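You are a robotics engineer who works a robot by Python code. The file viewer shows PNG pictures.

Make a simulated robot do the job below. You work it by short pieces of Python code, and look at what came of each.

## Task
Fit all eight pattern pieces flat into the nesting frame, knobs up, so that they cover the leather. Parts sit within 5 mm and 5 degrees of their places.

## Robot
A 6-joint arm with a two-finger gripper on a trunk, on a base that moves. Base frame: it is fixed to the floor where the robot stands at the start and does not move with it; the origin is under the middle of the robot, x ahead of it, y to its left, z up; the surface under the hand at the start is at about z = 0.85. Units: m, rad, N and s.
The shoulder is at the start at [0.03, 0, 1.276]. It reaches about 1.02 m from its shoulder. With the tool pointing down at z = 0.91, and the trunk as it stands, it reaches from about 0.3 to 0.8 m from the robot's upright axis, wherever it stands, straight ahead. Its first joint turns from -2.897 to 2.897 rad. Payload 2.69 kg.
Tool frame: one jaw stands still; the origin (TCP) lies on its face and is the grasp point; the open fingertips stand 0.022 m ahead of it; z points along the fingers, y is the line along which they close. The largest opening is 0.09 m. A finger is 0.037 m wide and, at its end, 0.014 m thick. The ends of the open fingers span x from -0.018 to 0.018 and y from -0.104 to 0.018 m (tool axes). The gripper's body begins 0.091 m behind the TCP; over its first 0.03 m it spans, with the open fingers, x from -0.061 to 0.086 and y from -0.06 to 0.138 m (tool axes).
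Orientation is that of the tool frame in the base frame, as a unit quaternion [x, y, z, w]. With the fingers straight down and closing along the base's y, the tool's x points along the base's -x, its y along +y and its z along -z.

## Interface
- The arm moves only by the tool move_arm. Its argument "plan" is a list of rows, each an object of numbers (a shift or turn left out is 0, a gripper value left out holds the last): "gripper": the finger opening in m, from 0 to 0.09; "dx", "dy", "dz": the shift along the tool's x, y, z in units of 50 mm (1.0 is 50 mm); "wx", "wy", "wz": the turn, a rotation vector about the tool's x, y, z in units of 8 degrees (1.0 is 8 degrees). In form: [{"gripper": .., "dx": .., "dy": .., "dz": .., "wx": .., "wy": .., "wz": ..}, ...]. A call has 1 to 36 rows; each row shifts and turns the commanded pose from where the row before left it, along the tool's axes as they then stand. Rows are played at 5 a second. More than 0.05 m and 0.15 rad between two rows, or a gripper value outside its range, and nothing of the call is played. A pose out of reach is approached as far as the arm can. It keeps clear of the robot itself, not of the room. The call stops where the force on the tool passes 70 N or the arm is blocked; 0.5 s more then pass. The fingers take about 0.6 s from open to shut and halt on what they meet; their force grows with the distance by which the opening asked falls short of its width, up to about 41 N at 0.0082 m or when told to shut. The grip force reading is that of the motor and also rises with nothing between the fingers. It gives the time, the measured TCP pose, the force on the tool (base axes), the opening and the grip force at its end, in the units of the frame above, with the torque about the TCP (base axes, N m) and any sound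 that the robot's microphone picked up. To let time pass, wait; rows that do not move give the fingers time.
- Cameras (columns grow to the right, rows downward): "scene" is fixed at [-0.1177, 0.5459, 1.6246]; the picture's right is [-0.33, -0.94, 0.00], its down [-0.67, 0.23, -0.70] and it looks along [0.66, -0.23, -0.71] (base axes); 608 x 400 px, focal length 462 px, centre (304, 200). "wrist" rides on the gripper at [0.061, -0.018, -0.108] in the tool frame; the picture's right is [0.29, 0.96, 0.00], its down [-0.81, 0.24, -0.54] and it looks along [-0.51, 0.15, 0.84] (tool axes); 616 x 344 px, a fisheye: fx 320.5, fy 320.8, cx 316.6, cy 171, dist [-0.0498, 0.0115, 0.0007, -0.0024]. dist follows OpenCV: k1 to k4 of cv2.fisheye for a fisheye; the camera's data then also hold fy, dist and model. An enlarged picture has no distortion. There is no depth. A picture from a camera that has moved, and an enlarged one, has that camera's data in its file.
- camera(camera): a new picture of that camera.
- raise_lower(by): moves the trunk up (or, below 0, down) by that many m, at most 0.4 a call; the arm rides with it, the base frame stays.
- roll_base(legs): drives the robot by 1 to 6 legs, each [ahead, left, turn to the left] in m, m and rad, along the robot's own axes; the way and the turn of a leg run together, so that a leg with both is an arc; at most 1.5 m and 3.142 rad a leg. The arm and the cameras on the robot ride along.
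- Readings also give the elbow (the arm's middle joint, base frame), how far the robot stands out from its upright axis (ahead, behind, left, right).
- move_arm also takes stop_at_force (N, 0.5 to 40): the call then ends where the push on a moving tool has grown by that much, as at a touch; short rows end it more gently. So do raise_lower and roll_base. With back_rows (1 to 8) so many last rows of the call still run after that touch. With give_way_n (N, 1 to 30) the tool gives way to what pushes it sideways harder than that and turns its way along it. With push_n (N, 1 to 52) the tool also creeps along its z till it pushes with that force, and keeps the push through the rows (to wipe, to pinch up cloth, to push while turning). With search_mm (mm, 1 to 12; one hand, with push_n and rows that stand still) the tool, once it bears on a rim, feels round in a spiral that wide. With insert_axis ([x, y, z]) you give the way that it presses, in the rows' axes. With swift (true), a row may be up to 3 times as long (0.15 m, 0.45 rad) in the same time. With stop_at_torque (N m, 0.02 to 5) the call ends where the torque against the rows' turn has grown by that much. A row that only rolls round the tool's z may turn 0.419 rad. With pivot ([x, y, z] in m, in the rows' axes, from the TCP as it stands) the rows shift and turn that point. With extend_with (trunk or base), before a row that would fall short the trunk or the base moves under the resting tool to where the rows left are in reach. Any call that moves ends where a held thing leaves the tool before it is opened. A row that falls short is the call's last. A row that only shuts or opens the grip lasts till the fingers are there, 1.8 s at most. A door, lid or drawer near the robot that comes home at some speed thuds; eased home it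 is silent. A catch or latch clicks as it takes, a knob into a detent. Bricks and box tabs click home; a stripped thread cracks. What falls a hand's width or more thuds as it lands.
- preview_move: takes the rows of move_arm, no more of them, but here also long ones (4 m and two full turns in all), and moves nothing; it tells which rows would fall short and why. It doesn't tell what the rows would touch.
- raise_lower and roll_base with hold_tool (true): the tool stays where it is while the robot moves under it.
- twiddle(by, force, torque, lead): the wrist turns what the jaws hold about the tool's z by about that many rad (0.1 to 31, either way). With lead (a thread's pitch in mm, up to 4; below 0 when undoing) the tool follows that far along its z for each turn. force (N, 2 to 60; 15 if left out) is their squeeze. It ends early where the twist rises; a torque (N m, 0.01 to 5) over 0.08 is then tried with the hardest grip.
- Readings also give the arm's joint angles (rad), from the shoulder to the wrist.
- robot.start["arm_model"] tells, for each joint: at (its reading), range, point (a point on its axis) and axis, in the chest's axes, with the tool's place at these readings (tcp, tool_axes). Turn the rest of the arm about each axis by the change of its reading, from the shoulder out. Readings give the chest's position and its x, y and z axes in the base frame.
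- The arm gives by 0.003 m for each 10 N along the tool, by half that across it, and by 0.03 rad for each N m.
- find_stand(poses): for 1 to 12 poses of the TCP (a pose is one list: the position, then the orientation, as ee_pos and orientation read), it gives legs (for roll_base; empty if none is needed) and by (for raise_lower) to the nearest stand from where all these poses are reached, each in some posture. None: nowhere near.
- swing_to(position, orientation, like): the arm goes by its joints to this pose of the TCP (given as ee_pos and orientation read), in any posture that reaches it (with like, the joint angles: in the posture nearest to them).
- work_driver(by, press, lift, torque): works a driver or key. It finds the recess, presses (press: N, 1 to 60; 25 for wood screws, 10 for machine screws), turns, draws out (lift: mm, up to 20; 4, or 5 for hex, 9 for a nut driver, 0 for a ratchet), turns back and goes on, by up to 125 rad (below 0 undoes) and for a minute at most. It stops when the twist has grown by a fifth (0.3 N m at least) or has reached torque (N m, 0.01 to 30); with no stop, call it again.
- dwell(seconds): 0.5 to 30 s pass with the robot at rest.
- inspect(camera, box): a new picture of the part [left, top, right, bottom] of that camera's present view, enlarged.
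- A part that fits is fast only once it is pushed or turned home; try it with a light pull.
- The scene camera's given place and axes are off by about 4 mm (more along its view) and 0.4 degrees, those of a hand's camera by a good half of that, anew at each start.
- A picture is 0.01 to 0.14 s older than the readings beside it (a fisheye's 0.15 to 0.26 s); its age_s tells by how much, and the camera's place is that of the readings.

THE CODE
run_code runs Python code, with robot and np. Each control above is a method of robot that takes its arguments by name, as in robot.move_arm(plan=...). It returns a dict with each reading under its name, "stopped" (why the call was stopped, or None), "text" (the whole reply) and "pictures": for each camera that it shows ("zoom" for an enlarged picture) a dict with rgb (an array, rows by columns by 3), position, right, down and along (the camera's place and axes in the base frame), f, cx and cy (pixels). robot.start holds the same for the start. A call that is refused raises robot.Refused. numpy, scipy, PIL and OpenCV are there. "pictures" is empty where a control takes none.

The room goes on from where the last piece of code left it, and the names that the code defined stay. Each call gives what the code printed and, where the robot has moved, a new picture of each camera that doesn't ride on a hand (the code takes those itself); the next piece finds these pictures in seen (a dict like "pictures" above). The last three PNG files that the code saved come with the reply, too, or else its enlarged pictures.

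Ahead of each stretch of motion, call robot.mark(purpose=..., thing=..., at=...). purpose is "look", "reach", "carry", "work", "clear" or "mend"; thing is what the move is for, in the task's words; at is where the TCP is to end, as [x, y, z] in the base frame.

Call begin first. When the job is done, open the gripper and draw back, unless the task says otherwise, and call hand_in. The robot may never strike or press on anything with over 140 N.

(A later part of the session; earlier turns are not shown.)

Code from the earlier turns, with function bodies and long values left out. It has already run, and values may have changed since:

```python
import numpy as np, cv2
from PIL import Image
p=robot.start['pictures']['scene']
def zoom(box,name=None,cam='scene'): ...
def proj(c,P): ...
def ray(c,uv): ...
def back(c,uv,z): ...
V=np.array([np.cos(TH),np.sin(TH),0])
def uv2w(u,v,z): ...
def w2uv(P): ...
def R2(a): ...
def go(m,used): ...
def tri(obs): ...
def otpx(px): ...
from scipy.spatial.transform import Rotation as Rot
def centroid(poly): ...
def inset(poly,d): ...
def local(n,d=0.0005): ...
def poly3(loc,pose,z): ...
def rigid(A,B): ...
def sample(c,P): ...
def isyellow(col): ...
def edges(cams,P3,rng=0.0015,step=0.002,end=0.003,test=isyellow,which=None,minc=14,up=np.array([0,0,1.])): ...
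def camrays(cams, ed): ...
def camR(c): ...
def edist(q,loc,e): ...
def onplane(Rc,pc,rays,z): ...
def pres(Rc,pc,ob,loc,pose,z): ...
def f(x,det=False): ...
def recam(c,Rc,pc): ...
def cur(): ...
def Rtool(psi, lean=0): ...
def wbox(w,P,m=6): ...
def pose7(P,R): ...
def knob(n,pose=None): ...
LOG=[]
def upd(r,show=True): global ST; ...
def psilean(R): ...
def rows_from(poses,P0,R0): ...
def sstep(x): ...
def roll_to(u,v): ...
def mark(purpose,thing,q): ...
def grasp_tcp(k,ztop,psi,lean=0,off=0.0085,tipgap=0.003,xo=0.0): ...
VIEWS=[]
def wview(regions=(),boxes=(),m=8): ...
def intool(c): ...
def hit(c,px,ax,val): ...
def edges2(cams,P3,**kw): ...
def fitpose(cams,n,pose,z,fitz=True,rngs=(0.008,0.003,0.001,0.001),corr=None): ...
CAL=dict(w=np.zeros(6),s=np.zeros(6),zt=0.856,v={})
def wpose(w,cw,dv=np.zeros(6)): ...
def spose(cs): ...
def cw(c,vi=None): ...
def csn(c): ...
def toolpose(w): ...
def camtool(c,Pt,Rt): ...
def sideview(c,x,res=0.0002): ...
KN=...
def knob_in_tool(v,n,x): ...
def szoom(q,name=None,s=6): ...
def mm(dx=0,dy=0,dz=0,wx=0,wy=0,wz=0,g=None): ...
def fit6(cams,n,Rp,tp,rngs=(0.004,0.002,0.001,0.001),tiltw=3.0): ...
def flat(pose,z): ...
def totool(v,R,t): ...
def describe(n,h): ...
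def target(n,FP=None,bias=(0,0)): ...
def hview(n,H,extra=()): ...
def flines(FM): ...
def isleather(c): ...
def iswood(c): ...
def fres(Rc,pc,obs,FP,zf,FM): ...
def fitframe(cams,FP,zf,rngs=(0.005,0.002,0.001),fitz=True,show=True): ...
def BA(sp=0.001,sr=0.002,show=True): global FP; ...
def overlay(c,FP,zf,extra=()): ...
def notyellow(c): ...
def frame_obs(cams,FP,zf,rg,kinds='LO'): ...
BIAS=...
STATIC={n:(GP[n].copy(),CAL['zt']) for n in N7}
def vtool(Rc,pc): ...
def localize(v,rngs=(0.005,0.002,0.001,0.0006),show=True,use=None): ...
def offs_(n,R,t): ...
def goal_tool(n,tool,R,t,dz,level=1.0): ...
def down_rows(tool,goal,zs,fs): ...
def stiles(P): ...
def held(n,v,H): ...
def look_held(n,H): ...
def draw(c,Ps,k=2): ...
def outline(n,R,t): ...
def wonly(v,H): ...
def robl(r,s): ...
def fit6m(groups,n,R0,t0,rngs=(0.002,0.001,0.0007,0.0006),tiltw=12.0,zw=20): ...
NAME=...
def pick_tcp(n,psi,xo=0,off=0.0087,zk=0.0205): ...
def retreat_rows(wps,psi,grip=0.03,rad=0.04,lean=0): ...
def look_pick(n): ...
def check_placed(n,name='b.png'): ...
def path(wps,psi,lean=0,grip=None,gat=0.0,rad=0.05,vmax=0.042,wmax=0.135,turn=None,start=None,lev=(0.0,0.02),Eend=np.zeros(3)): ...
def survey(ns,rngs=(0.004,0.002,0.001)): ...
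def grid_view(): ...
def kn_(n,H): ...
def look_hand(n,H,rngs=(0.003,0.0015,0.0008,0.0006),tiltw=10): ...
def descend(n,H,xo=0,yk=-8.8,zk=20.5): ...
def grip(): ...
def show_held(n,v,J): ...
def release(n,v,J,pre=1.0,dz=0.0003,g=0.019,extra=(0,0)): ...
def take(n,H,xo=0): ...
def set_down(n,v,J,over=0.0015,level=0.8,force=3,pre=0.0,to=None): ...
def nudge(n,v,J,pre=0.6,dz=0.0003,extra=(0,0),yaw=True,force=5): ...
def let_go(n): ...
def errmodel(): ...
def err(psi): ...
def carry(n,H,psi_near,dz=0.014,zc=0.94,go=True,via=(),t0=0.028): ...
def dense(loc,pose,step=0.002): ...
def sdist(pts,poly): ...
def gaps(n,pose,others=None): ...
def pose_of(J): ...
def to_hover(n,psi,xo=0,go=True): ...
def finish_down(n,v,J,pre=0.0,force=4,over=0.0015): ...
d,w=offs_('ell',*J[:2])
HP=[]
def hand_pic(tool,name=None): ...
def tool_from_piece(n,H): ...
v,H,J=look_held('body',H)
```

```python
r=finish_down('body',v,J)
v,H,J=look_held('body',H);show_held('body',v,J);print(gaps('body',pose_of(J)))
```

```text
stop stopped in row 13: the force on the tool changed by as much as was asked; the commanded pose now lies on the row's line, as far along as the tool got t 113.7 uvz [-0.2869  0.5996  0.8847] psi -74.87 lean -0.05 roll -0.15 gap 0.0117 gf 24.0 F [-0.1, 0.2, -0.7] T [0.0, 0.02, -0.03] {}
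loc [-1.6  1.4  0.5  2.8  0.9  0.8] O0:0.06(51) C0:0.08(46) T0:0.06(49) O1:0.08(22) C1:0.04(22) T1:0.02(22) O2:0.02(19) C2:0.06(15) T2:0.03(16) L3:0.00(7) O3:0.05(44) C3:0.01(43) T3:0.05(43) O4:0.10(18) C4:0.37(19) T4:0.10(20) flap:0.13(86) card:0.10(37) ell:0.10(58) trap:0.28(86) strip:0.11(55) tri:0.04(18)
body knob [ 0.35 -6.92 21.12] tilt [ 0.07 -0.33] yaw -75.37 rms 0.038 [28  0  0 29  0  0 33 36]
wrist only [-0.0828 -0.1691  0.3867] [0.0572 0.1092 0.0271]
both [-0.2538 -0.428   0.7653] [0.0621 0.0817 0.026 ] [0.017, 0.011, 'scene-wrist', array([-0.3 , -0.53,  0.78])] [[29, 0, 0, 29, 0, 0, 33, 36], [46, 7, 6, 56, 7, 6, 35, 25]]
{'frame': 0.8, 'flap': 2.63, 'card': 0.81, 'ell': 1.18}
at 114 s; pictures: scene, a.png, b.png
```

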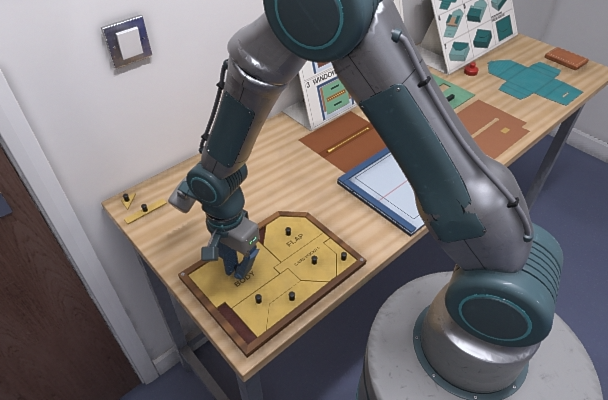

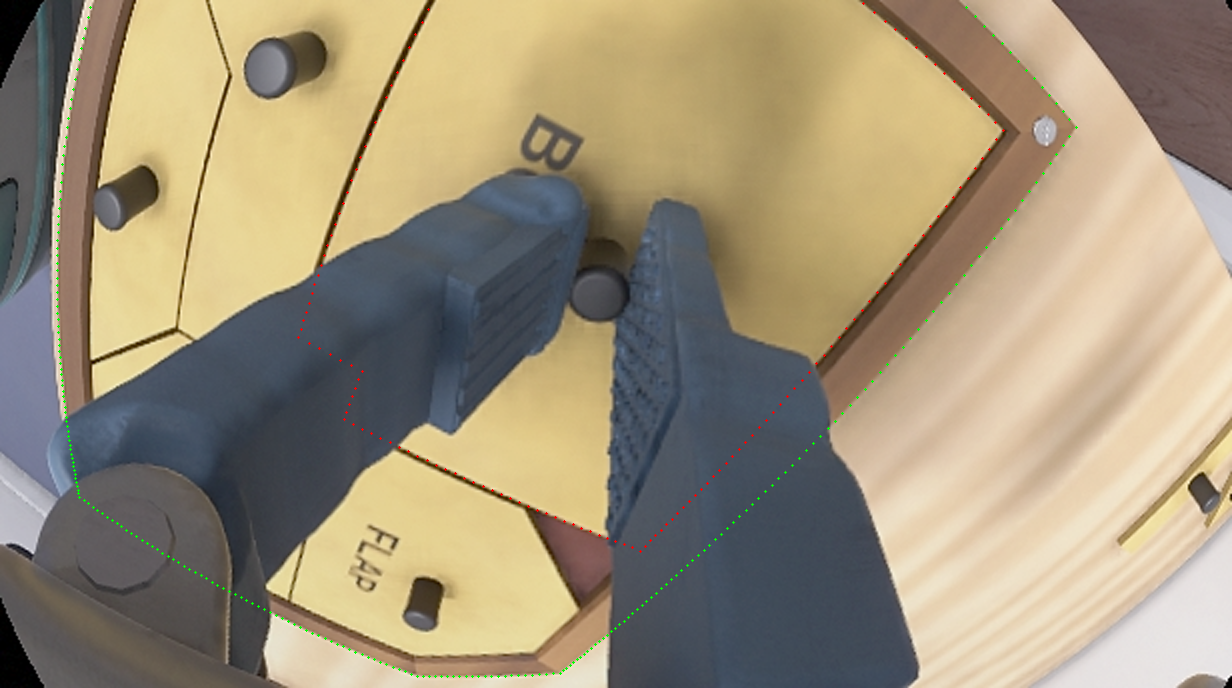

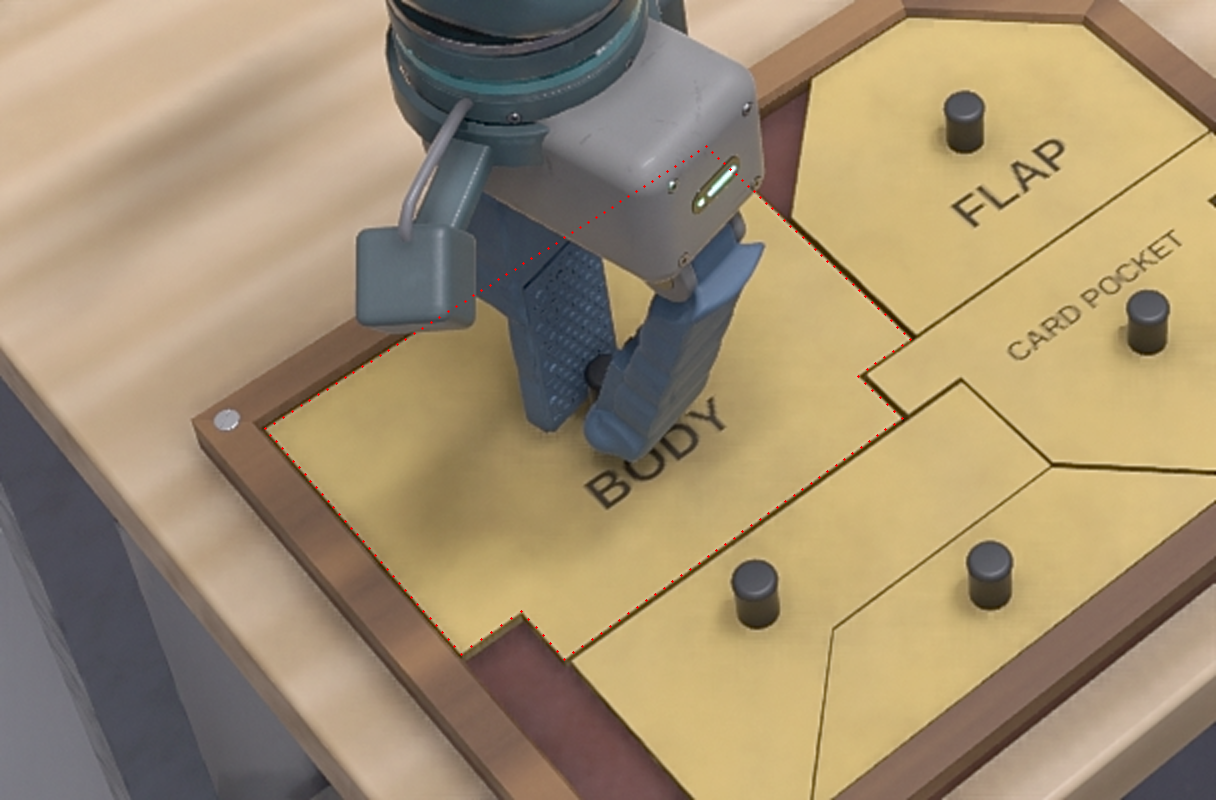

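```python
BIAS['body']=(0.1,0.5)
release('body',v,J,pre=0.5,dz=0.0003)
v,H,J=look_held('body',H);print(gaps('body',pose_of(J)))
def planeview(cams,tool,ax,val,res=0.0004):
    # view of the plane (tool axis ax = val); grid dots each 10 mm
    o=[a for a in range(3) if a!=ax];rg={0:(-0.11,0.11),1:(-0.09,0.19),2:(-0.27,0.03)}
    a=np.arange(*rg[o[0]],res);b=np.arange(*rg[o[1]],res);A,B=np.meshgrid(a,b);P=np.zeros(A.shape+(3,));P[...,o[0]]=A;P[...,o[1]]=B;P[...,ax]=val
    P=P@tool[1].as_matrix().T+tool[0];im=np.zeros(A.shape+(3,),np.uint8)
    for c in cams:
        uv=proj(c,P).astype(np.float32);h,w=c['rgb'].shape[:2];m=(uv[...,0]>1)&(uv[...,0]<w-1)&(uv[...,1]>1)&(uv[...,1]<h-1)
        im[m]=cv2.remap(c['rgb'],uv[...,0]-.5,uv[...,1]-.5,cv2.INTER_CUBIC)[m]
    im=(255*(im/255.)**0.65).astype(np.uint8)
    for x in np.arange(*rg[o[0]],0.01):
        for y in np.arange(*rg[o[1]],0.01):
            cv2.circle(im,(int(round((x-a[0])/res)),int(round((y-b[0])/res))),2 if abs(x)<1e-6 or abs(y)<1e-6 else 1,(255,0,0),-1)
    return im
vf=[a for a in VIEWS if 'tool' in a and psilean(a['tool'][1])[0]>90][-1]
print([ (round(psilean(a['tool'][1])[0]),len(a.get('sc',[]))) for a in VIEWS if 'tool' in a], [list(l['pictures']) for l in LOG[-3:]])
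Image.fromarray(np.hstack([planeview(vf['sc'],vf['tool'],2,-0.091),planeview([HP[0][0]],HP[0][1],2,-0.091),planeview([HP[1][0]],HP[1][1],2,-0.091)])).save('a.png')
Image.fromarray(np.vstack([HP[0][0]['rgb'],HP[1][0]['rgb']])).resize((1064,1400),Image.BICUBIC).save('b.png')
zs=csn(zoom([140,335,200,385]));Image.fromarray((255*(zs['rgb']/255.)**0.7).astype(np.uint8)).resize((1216,800),Image.BICUBIC).save('c.png')
```

```text
[-0.6636  0.8218  0.4621 -0.0001  0.0001  0.026 ]
stop None t 114.6 uvz [-0.2862  0.6021  0.8826] psi -74.87 lean -0.00 roll -0.26 gap 0.0186 gf 0.0 F [0.2, 0.8, 0.2] T [0.04, 0.02, 0.01] {}
loc [-1.8  0.8 -0.3  3.   0.5  3.2] O0:0.06(45) C0:0.08(45) T0:0.06(48) O1:0.09(22) C1:0.03(22) T1:0.04(21) O2:0.03(19) C2:0.06(15) T2:0.03(16) L3:0.01(7) O3:0.05(45) C3:0.01(43) T3:0.06(44) O4:0.10(17) C4:0.40(19) T4:0.10(19) flap:0.12(92) card:0.09(43) ell:0.11(56) trap:0.28(85) strip:0.10(53) tri:0.05(17)
body knob [ 1.39 -7.87 19.89] tilt [ 0.1  -0.37] yaw -75.38 rms 0.052 [28  0  0 27  0  0 36 36]
wrist only [-0.0448  0.1198  0.077 ] [0.0086 0.0694 0.0493]
both [-0.2781 -0.1656  0.5143] [-0.0139  0.0138  0.013 ] [0.012, 0.008, 'scene-wrist', array([-0.3 , -0.59,  0.87])] [[28, 0, 0, 27, 0, 0, 36, 36], [46, 7, 7, 56, 7, 7, 36, 25]]
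{'frame': 0.93, 'flap': 2.36, 'card': 1.1, 'ell': 1.51}
[(-37, 1), (-37, 1), (-37, 1), (-37, 1), (-14, 1), (-13, 1), (-13, 1), (98, 1), (98, 1), (98, 1), (-78, 1), (-78, 1), (-78, 1), (-78, 1), (-80, 2), (-80, 2), (-80, 2), (-75, 4), (-75, 4), (-75, 4)] [[], [], []]
at 115 s; pictures: scene, a.png, b.png, c.png
```

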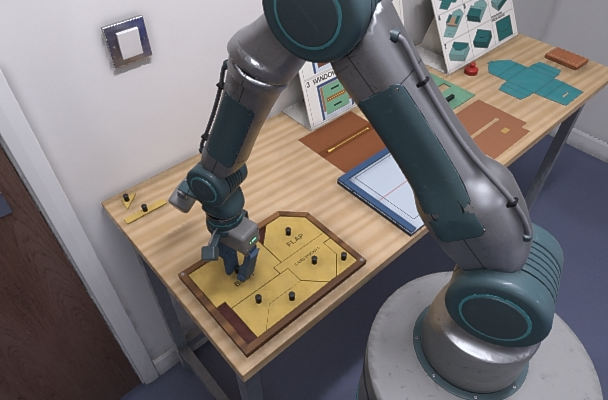

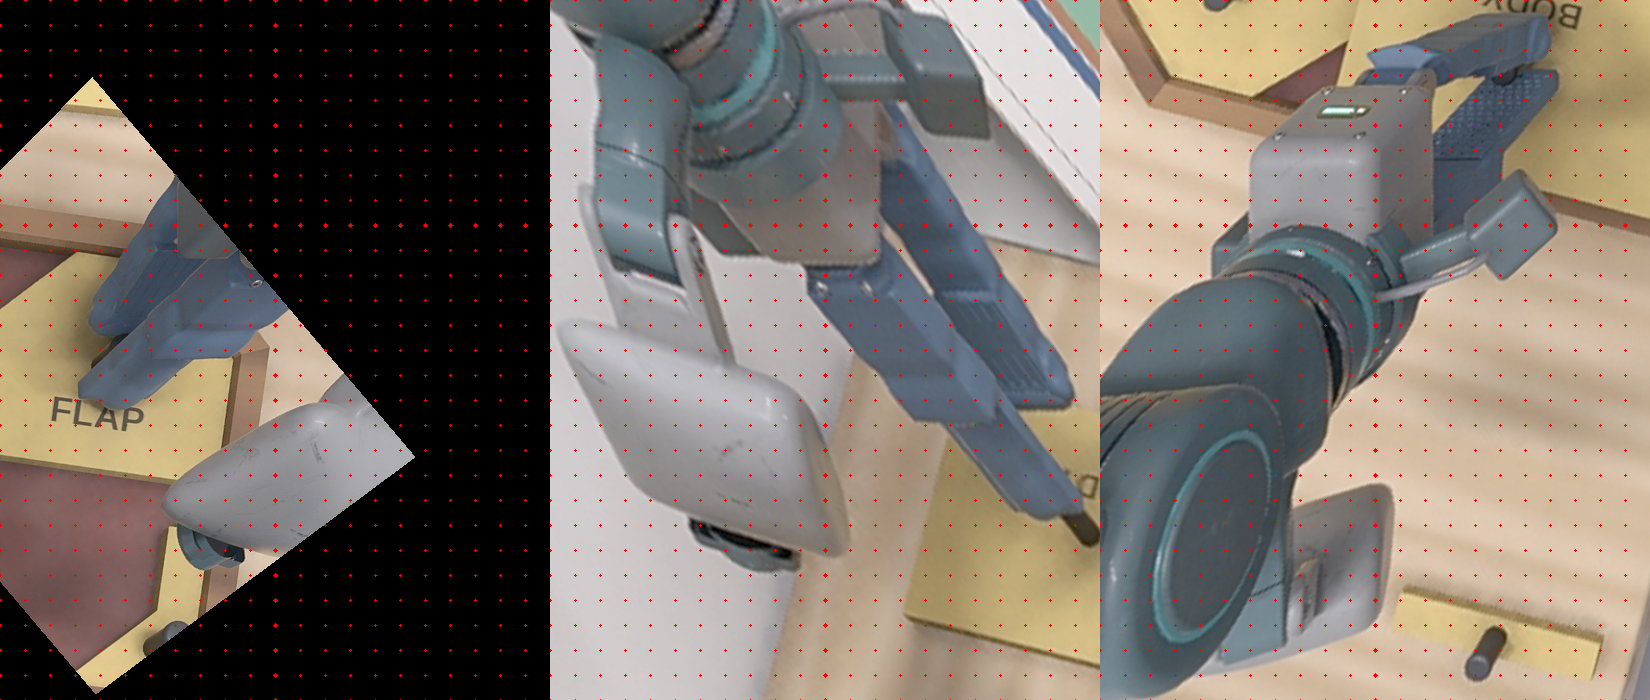

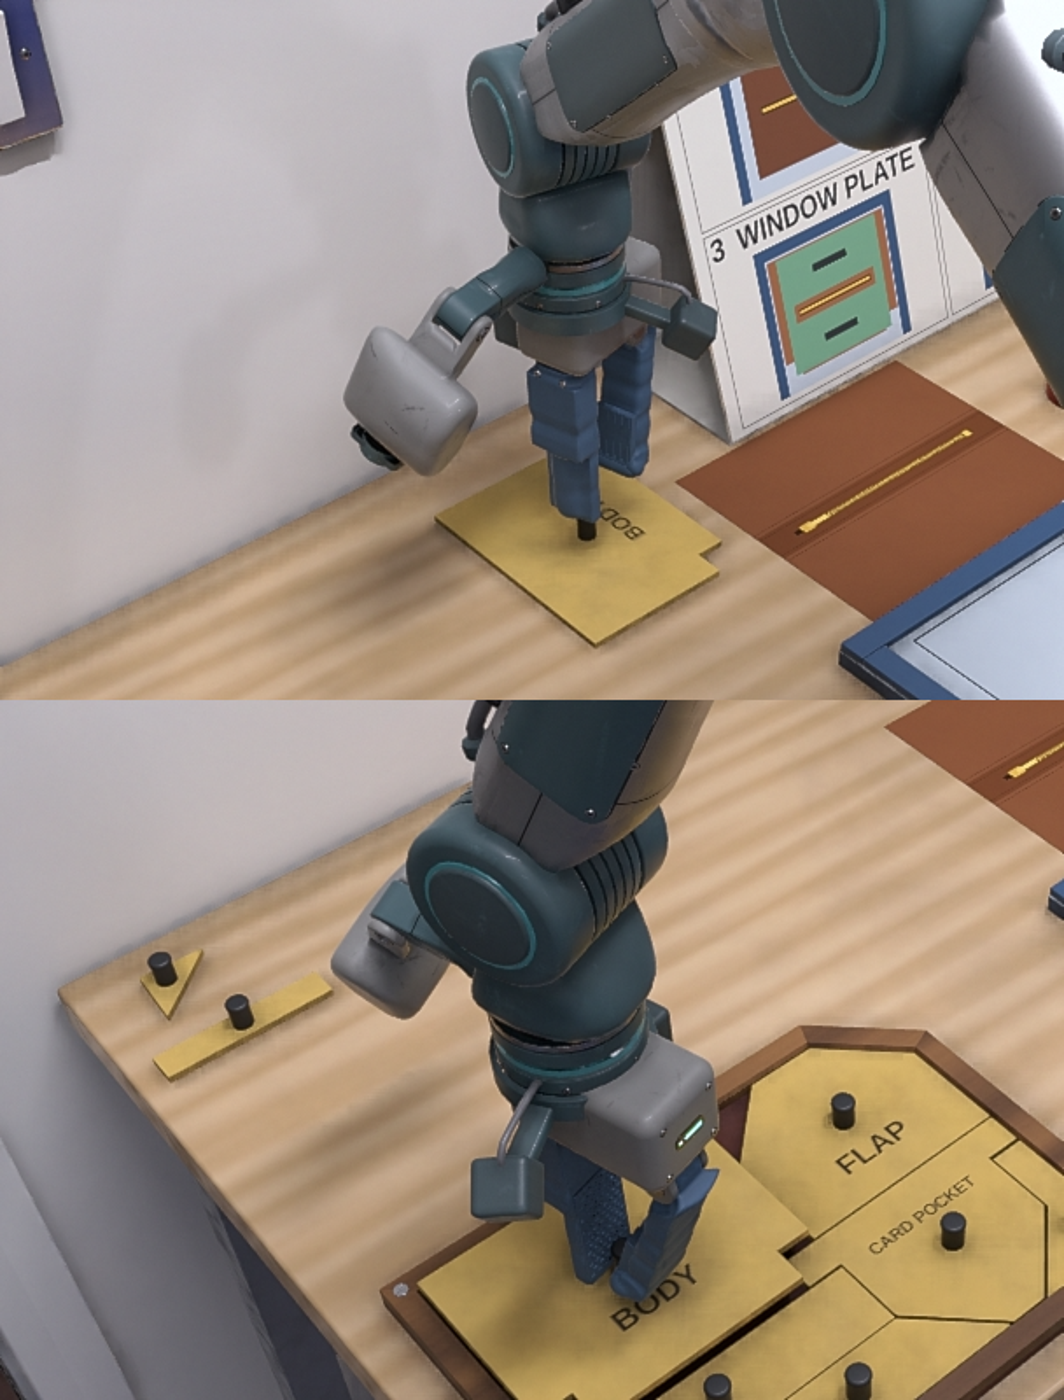

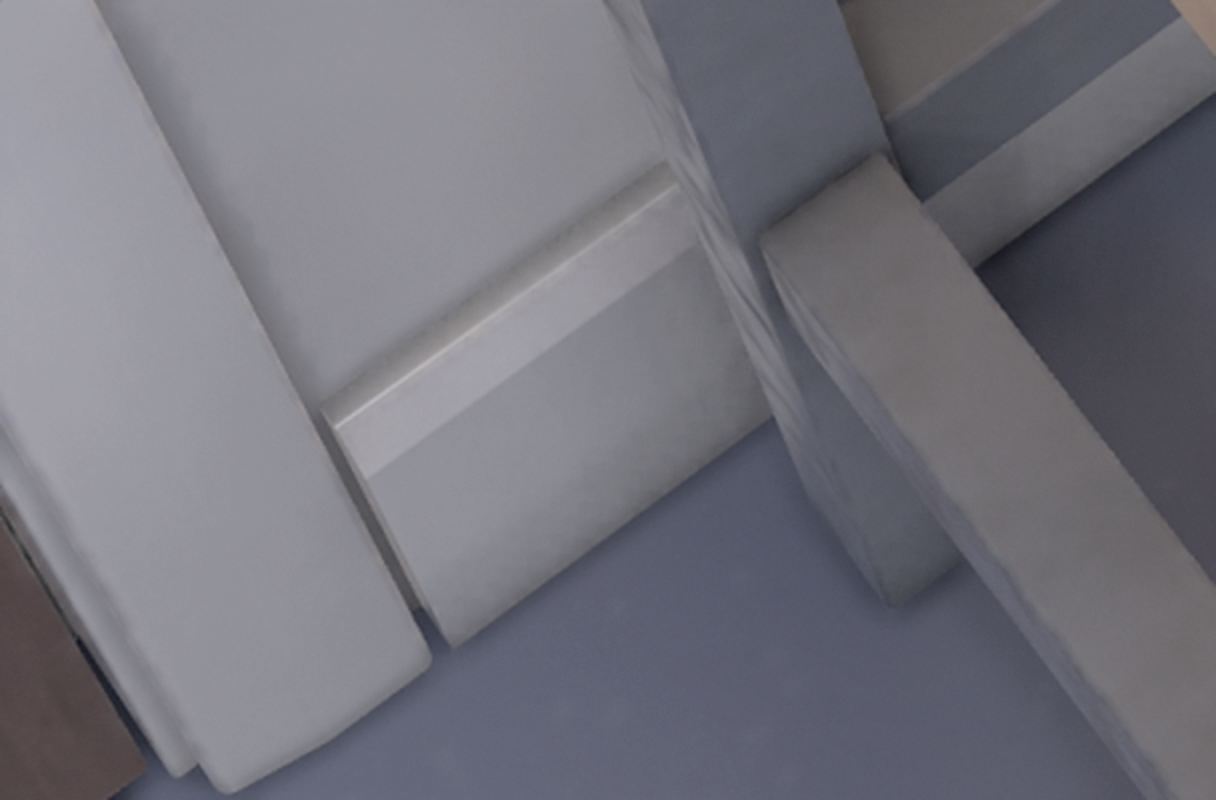

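```python
print('skirting',w2uv(back(zs,np.array([[453,648],[421,605],[770,420],[1200,103]])/2,0)))
def onwall(c,px,vw):
    d=ray(c,px);t=(vw-c['position']@V)/(d@V);return w2uv(c['position']+d*t[...,None])
zw=csn(zoom([80,5,181,80]));Image.fromarray(zw['rgb']).save('a.png')
print('switch',onwall(csn(p),[[100,27],[143,15],[151,52],[112,68]],0.985))
print('table back',w2uv(back(HP[1][0],np.array([[60,990-700],[440,790-700]])/1.75,0.851)))
print('knobs',knob('tri',STATIC['tri'][0]),knob('strip',STATIC['strip'][0]))
c0=camtool(HP[0][0],*HP[0][1]);c1=camtool(HP[1][0],*HP[1][1])
print('box',[hit(c0,np.array(a)/1.75,2,-0.091) for a in [(497,340),(515,350)]],[hit(c1,np.array(a)/1.75,2,-0.125) for a in [(670,1018-700),(650,1002-700)]])
# silhouettes seen edge-on: plane views through the tool axis
Image.fromarray(np.hstack([planeview([HP[1][0]],HP[1][1],1,0.0),planeview([HP[0][0]],HP[0][1],1,0.0)])).save('b.png')
```

```text
skirting [[-0.4615  0.9693  0.    ]
 [-0.462   0.983   0.    ]
 [-0.38    0.9689  0.    ]
 [-0.2622  0.97    0.    ]]
switch [[-0.2771  0.985   1.2364]
 [-0.1881  0.985   1.2338]
 [-0.1908  0.985   1.1553]
 [-0.2795  0.985   1.1512]]
table back [[-0.4036  0.975   0.851 ]
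 [-0.1505  0.984   0.851 ]]
knobs [-0.3562  0.937 ] [-0.34    0.8785]
box [array([-0.0408,  0.0118, -0.091 ]), array([-0.0261,  0.014 , -0.091 ])] [array([-0.038 , -0.0183, -0.125 ]), array([-0.0408, -0.005 , -0.125 ])]
at 115 s; pictures: a.png, b.png
```

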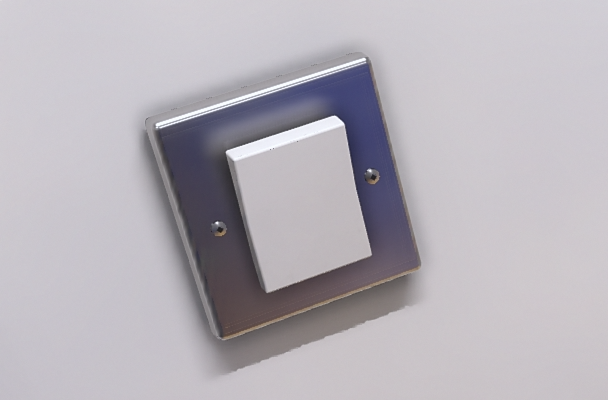

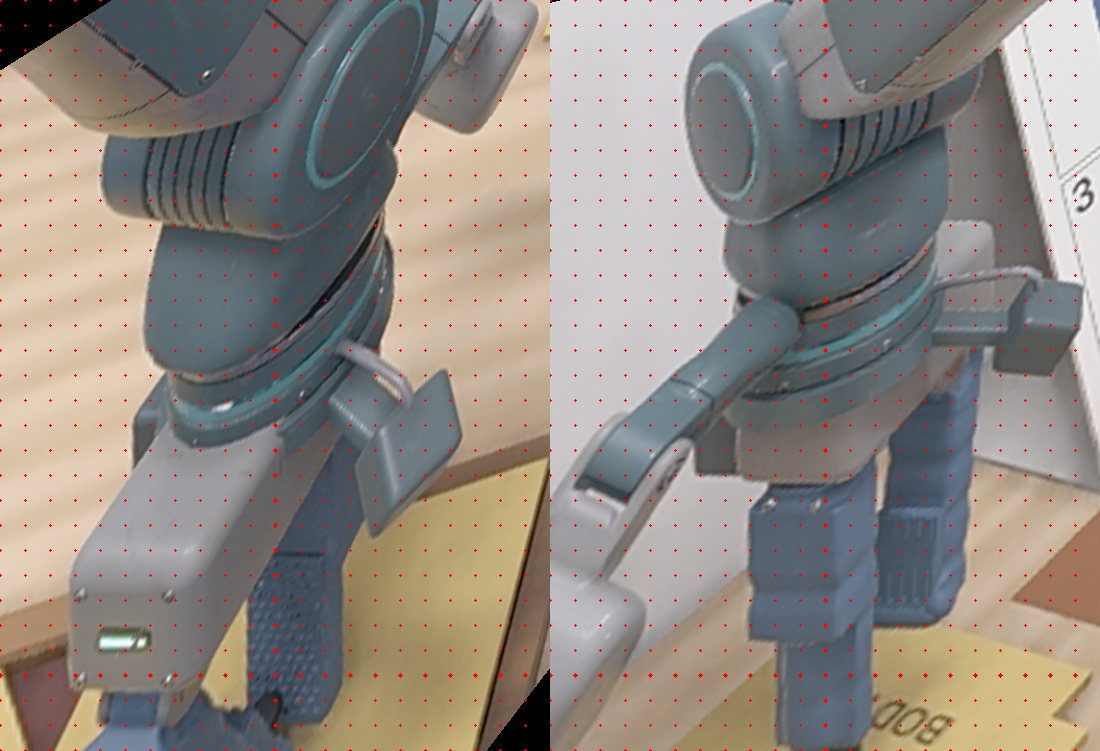

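```python
survey(['tri','strip'])
def lean_tcp(n,psi,lean,k):
    kk=knob(n,STATIC[n][0]);return w2uv(uv2w(kk[0],kk[1],CAL['zt'])-Rtool(psi,lean).apply(np.array(k)/1000))+err(psi)
LEAN=3.0
gg=lean_tcp('tri',15,LEAN,(-8.5,-8.3,21.0));g=lean_tcp('tri',15,LEAN,(-11,-11.5,51))
rows=retreat_rows([[g[0]+0.002,g[1]-0.008,0.942],g+[0,0,0.001]],15,lean=LEAN+0.01)+[mm(dz=1)]
print(gg,g,len(rows),robot.preview_move(plan=rows+[mm(-6,-3,31)])['text'])
print(cur()[1].as_quat(),psilean(cur()[1]))
```

```text
tri moved [-0.  0.] 0.03 0.032 [24 11 15]
strip moved [-0. -0.] -0.01 0.078 [46  6 40  6]
[-0.3577  0.9259  0.8768] [-0.3597  0.9211  0.9066] 19 every row is in reach
[ 0.4428  0.8966 -0.002  -0.001 ] (np.float64(-74.86662301270437), np.float64(-0.0012594202696965678))
at 115 s; pictures: scene, 1076_zoom.png, 1077_zoom.png
```

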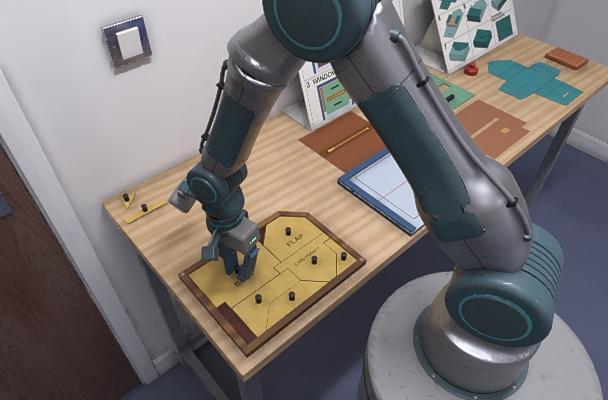

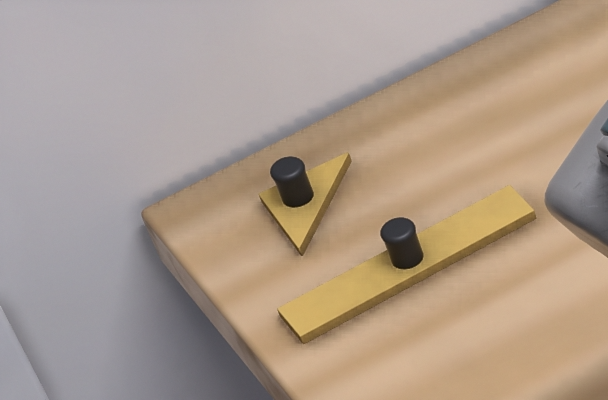

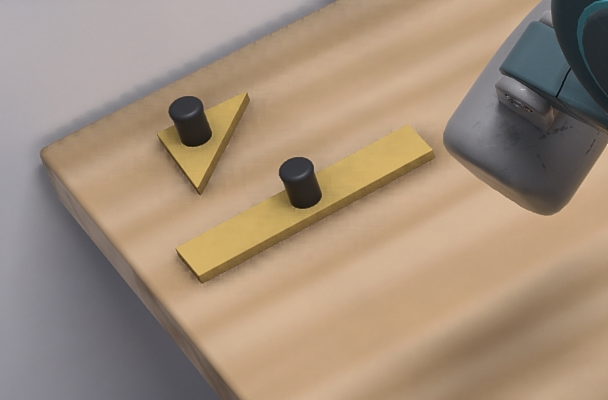

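```python
HULL=np.array([(-0.061,0.138,-0.09),(-0.055,0.10,-0.09),(-0.055,0.17,-0.14),(0.02,0.17,-0.14),(-0.042,-0.02,-0.091),(-0.042,0.014,-0.091),(-0.026,-0.058,-0.091),(0.026,-0.058,-0.091),(-0.017,-0.072,-0.08),(0.017,-0.072,-0.08),(0.086,-0.04,-0.11),(0.086,0,-0.11)]+[(0.05*np.cos(a),0.05*np.sin(a),-0.238) for a in np.arange(0,6.28,0.3)])
def wall_room(rows):
    P,R=cur();out=[]
    for r_ in rows:
        P=P+R.apply([r_[k]*0.05 for k in ('dx','dy','dz')]);R=R*Rot.from_rotvec([np.radians(8*r_[k]) for k in ('wx','wy','wz')])
        q=w2uv(R.apply(HULL)+P);out.append((np.where(q[:,0]<-0.46,0.968,0.984)-q[:,1]).min())
    return (np.array(out)*1000).round()
gg=lean_tcp('tri',20,LEAN,(-8.5,-8.3,21.0));g=lean_tcp('tri',20,LEAN,(-11,-11.5,51))
P,R=cur();P1=P+R.apply([0,0.002,-0.001]);q=w2uv(P1)
rows=[mm(dy=2,dz=-1)]+path([[q[0],q[1],0.945],[g[0]+0.002,g[1]-0.008,0.942],g+[0,0,0.001]],20,lean=LEAN+0.01,grip=0.03,gat=0.02,rad=0.04,turn=(0.026,0.07),start=(P1,R))+[mm(dz=0.8),mm(dz=0.2)]
t=robot.preview_move(plan=rows)['text'];wr=wall_room(rows);print(t,wr)
assert t=='every row is in reach' and wr.min()>18
mark('reach',NAME['tri'],gg)
r=upd(robot.move_arm(plan=rows));print(r['joint angles'])
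check_placed('body',None)
v,H=look_pick('tri');hand_pic(tool_from_piece('tri',H),'b.png')
```

```text
every row is in reach [201. 201. 201. 190. 174. 159. 148. 140. 135. 132. 115. 115. 110. 109. 104.  72.  43.  26.  23.  21.  21.  21.]
stop None t 119.1 uvz [-0.3569  0.9205  0.908 ] psi 19.80 lean 3.06 roll 0.30 gap 0.03 gf 0.1 F [0.2, -0.2, -0.3] T [0.01, 0.01, -0.01] {}
[-0.684, 1.222, 0.0, 0.689, 0.007, 1.173, -0.052]
body placed: off [-0.07  0.22] 0.0 0.025 [46  7  7 56  7  7 46 76]
tri knob [-10.01  -8.39  52.41] tilt [-2.99  0.23] yaw -67.74 rms 0.012 [19 10  4]
[-0.3518  0.9346 -0.0458  0.8548] [-0.355   0.9356 -0.0473]
at 119 s; pictures: scene, a.png, b.png
```

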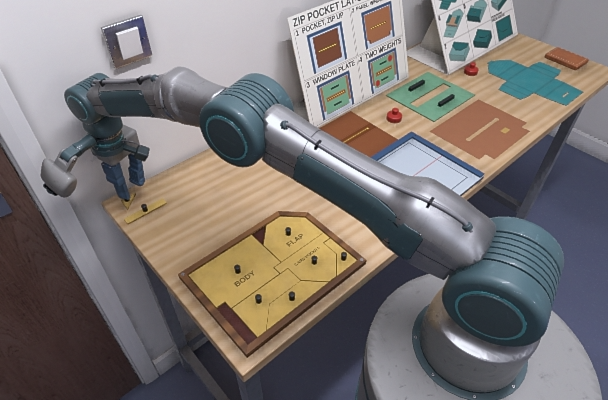

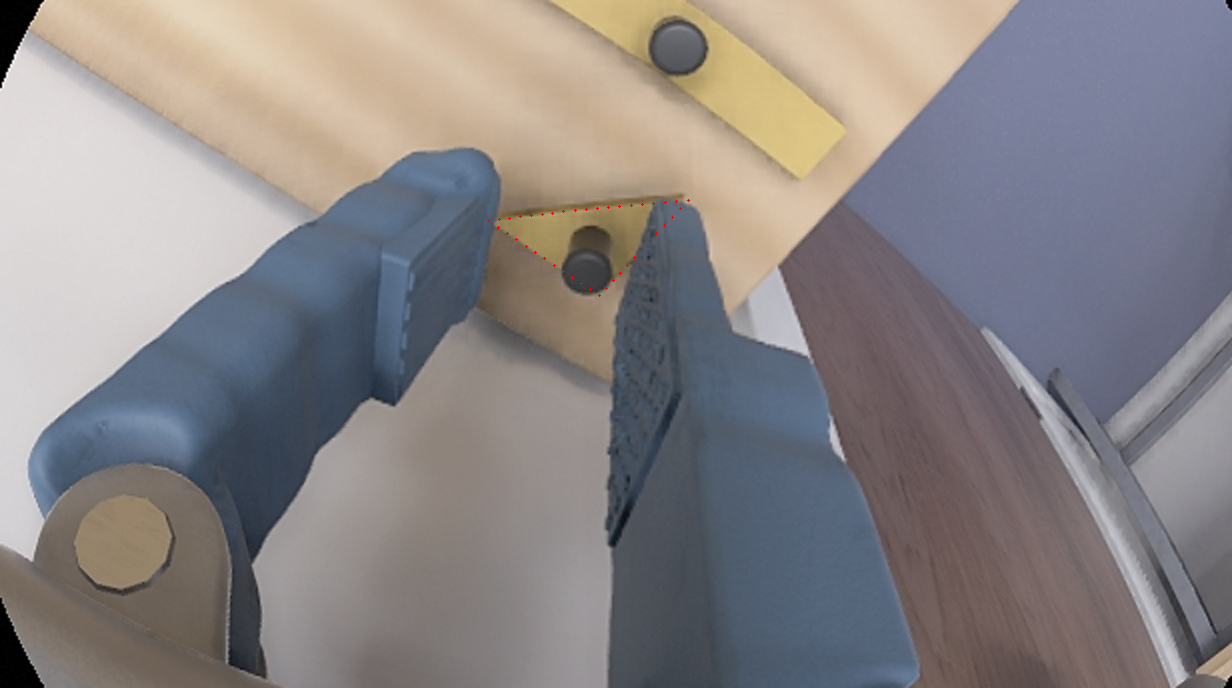

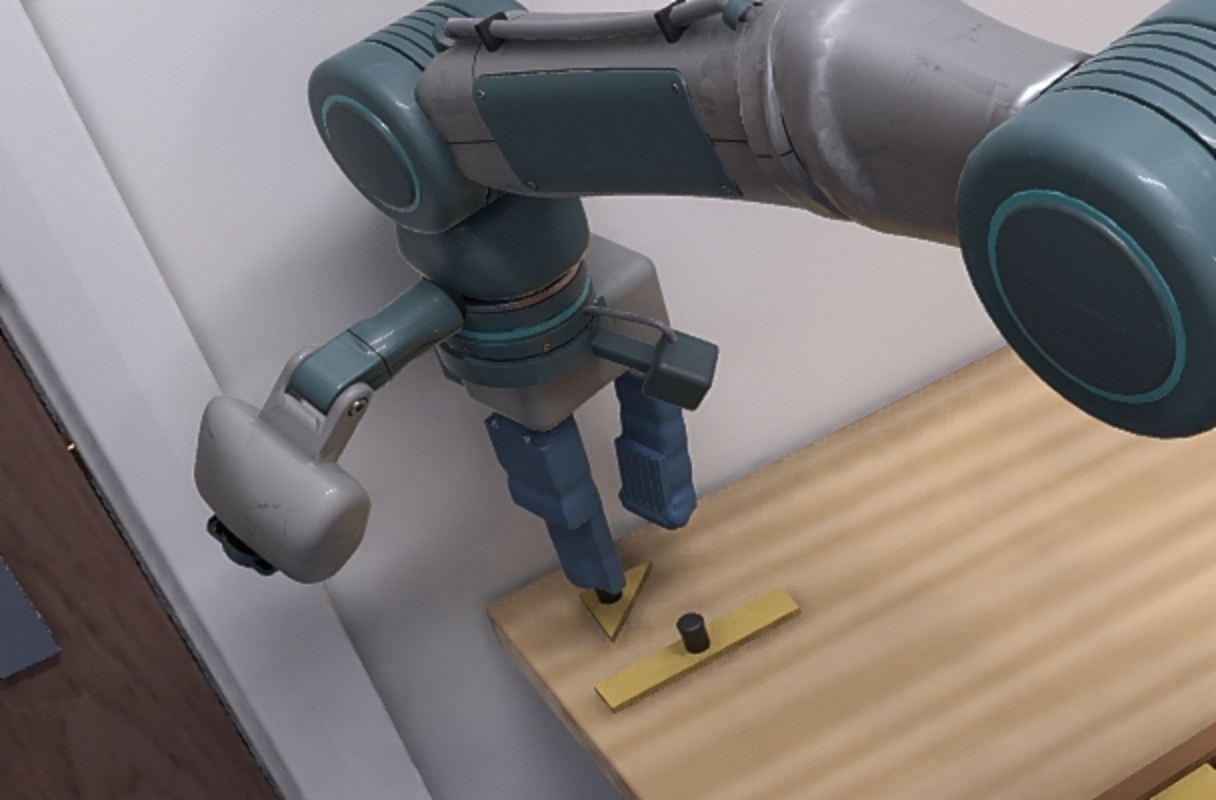

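```python
r,H=descend('tri',H,-8,yk=-8.3,zk=21.3)
v,H=look_hand('tri',H,tiltw=300)
szoom(w2uv(cur()[0])-[0,0,0.01],'b.png');
```

```text
stop None t 121.7 uvz [-0.3561  0.9248  0.8774] psi 19.80 lean 3.06 roll 0.30 gap 0.03 gf 0.0 F [-0.2, -1.0, -0.2] T [0.0, 0.0, 0.01] {}
tri knob [-6.76 -7.58 19.02] tilt [-2.99  0.23] yaw -66.92 rms 0.095 [13  9  0]
at 122 s; pictures: scene, a.png, b.png
```

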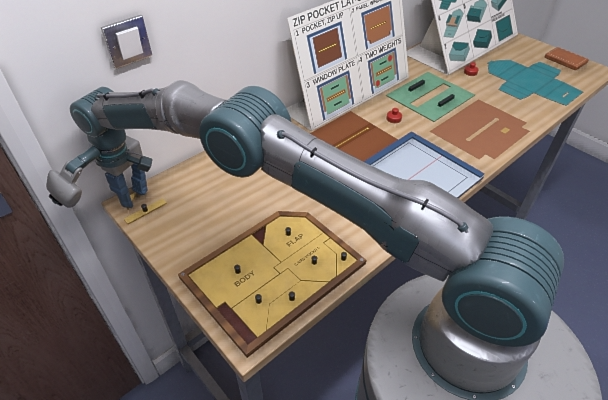

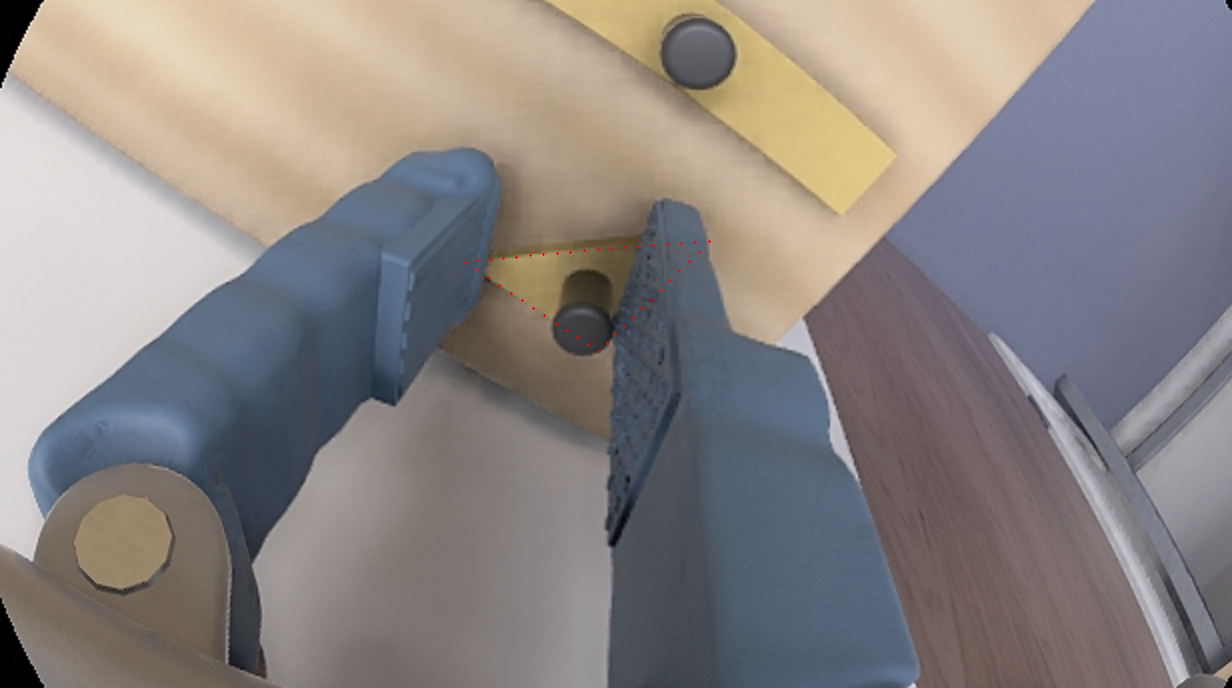

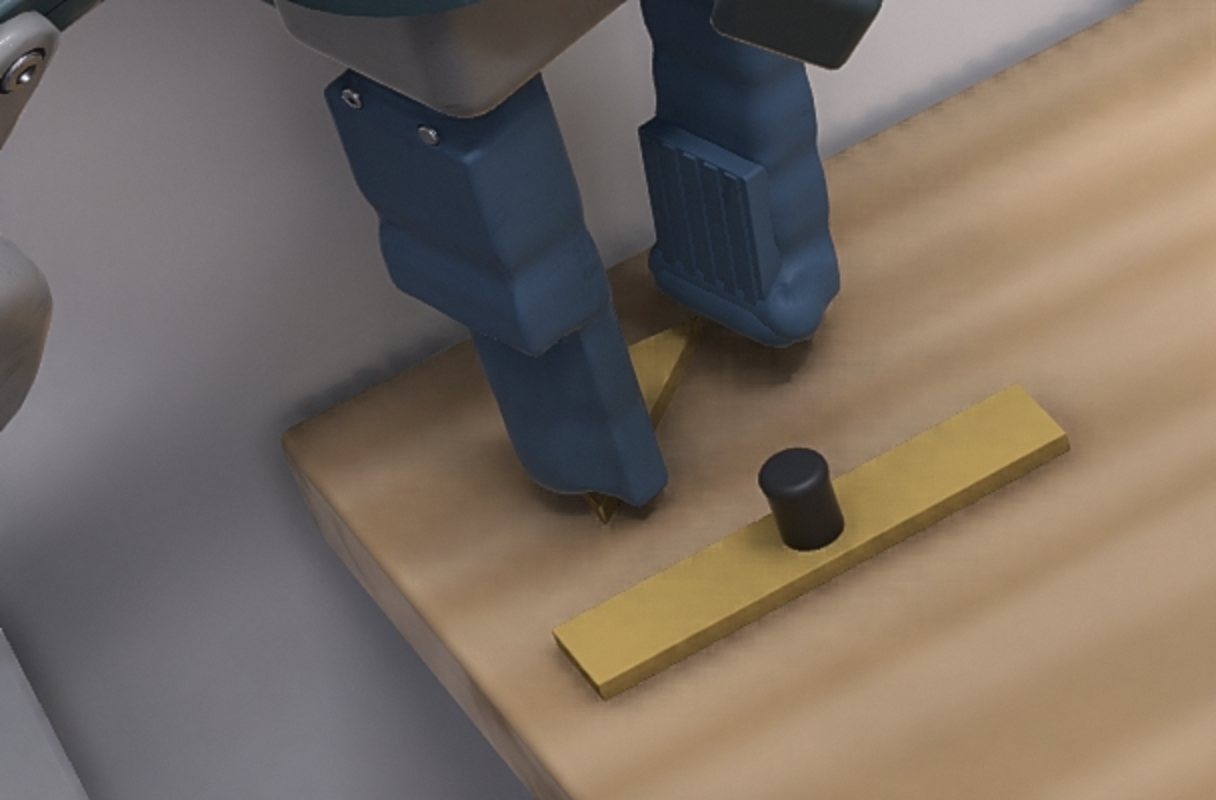

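```python
def via_strip(v):
    o=fitpose(v['cams'],'strip',STATIC['strip'][0],CAL['zt'],rngs=(0.008,0.004,0.002,0.001))
    Hs=fit6([intool(c) for c in v['cams']],'strip',*totool(v,*flat(o[0],o[0][3])),rngs=(0.001,0.0007),tiltw=300);describe('strip',Hs)
    Pt,Rt=tool_from_piece('strip',Hs);R,t=flat(*STATIC['tri']);h=(Rt.inv()*R,Rt.inv().apply(t-Pt),0,0);describe('tri',h);return h
via_strip(VIEWS[-2]);H0=via_strip(v)
def head(v,guess):
    """centre of the knob's head in tool axes, from its far outline"""
    cs=[intool(c) for c in v['cams']];g_=np.array(guess)/1000
    c=max(cs,key=lambda c:min(proj(c,g_).min(),616-proj(c,g_).max()))
    return c
zk=zoom([235,95,338,190],'b.png','wrist')
k=kn_('tri',H0);assert k[2]<22.3
r=grip()
v,H=look_hand('tri',H0,tiltw=30);via_strip(v)
zk2=zoom([235,95,338,190],None,'wrist')
Image.fromarray((255*(np.hstack([zk['rgb'],zk2['rgb']])/255.)**0.7).astype(np.uint8)).save('b.png')
```

```text
strip knob [50.43 -4.   49.77] tilt [-2.99  0.23] yaw -70.8 rms 0.012 [26  0 41  6]
tri knob [-10.01  -8.28  52.91] tilt [-2.99  0.23] yaw -67.76 rms 0 0
strip knob [52.86 -3.19 18.71] tilt [-3.02  0.25] yaw -70.88 rms 0.112 [22  0 39  6]
tri knob [-7.58 -7.4  21.88] tilt [-3.02  0.25] yaw -67.84 rms 0 0
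stop None t 122.9 uvz [-0.3566  0.925   0.8776] psi 19.79 lean 3.04 roll -0.07 gap 0.0115 gf 23.7 F [0.4, -0.1, 2.9] T [0.02, 0.09, -0.03] {}
Traceback (most recent call last):
  File "code62", line 15, in <module>
    v,H=look_hand('tri',H0,tiltw=30);via_strip(v)
        ~~~~~~~~~^^^^^^^^^^^^^^^^^^^
  File "code38", line 4, in look_hand
    v=grid_view();H=fit6([intool(c) for c in v['cams']],n,*H[:2],rngs=rngs,tiltw=tiltw);describe(n,H)
                                                                                        ~~~~~~~~^^^^^
  File "code20", line 19, in describe
    R,t=h[:2];nz=R.apply([0,0,1.]);ex=R.apply([1.,0,0])
        ~^^^^
TypeError: 'NoneType' object is not subscriptable
at 123 s; pictures: scene, b.png
```

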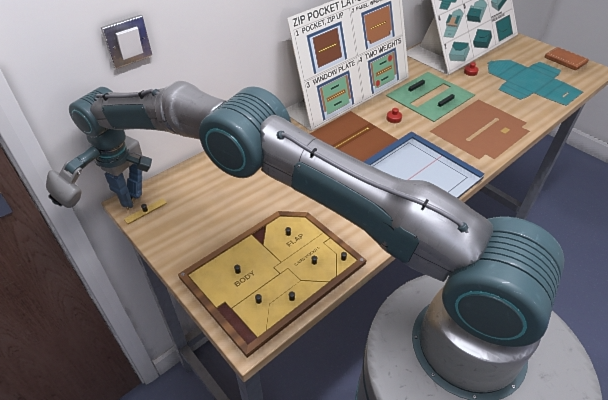

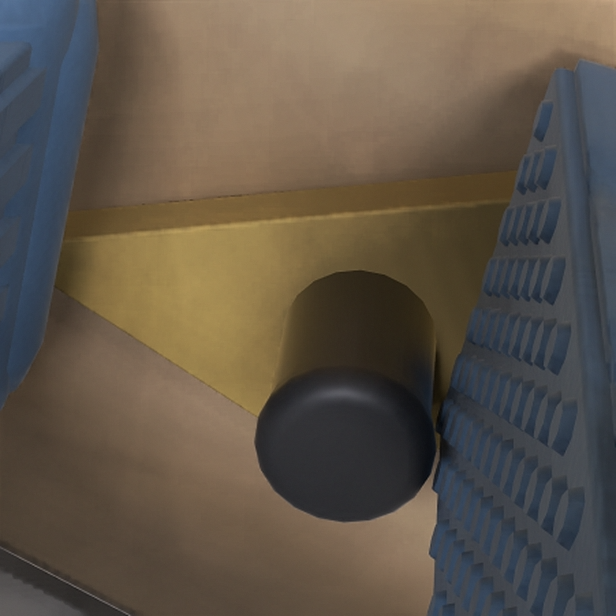

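```python
v=VIEWS[-1];H1=via_strip(v)
zk2=zoom([235,95,338,190],None,'wrist')
def ring(n,H,r,z): 
    a=np.linspace(0,2*np.pi,36,endpoint=False);return H[0].apply(np.c_[KN[n][0]+r*np.cos(a),KN[n][1]+r*np.sin(a),np.full(36,z)])+H[1]
def drawk(c,n,H,g=0.6):
    im=(255*(c['rgb']/255.)**g).astype(np.uint8);P=outline(n,*H[:2])
    S=np.vstack([np.linspace(a,b,25) for a,b in zip(P,np.roll(P,-1,0))])
    for pts,col in [(S,(255,0,0)),(S+H[0].apply([0,0,-0.005]),(0,0,255)),(ring(n,H,0.0056,0),(0,255,0)),(ring(n,H,0.006,0.0163),(0,255,255))]:
        for q in proj(c,pts)-0.5: cv2.circle(im,(int(round(q[0])),int(round(q[1]))),1,col,-1)
    return im
Image.fromarray(np.hstack([drawk(intool(zk),'tri',H0),drawk(intool(zk2),'tri',H1)])).save('b.png')
```

```text
strip knob [52.04 -2.45 20.14] tilt [-2.97 -0.18] yaw -70.92 rms 0.127 [27  0 40  6]
tri knob [-8.41 -6.59 23.29] tilt [-2.97 -0.18] yaw -67.88 rms 0 0
at 123 s; pictures: b.png
```

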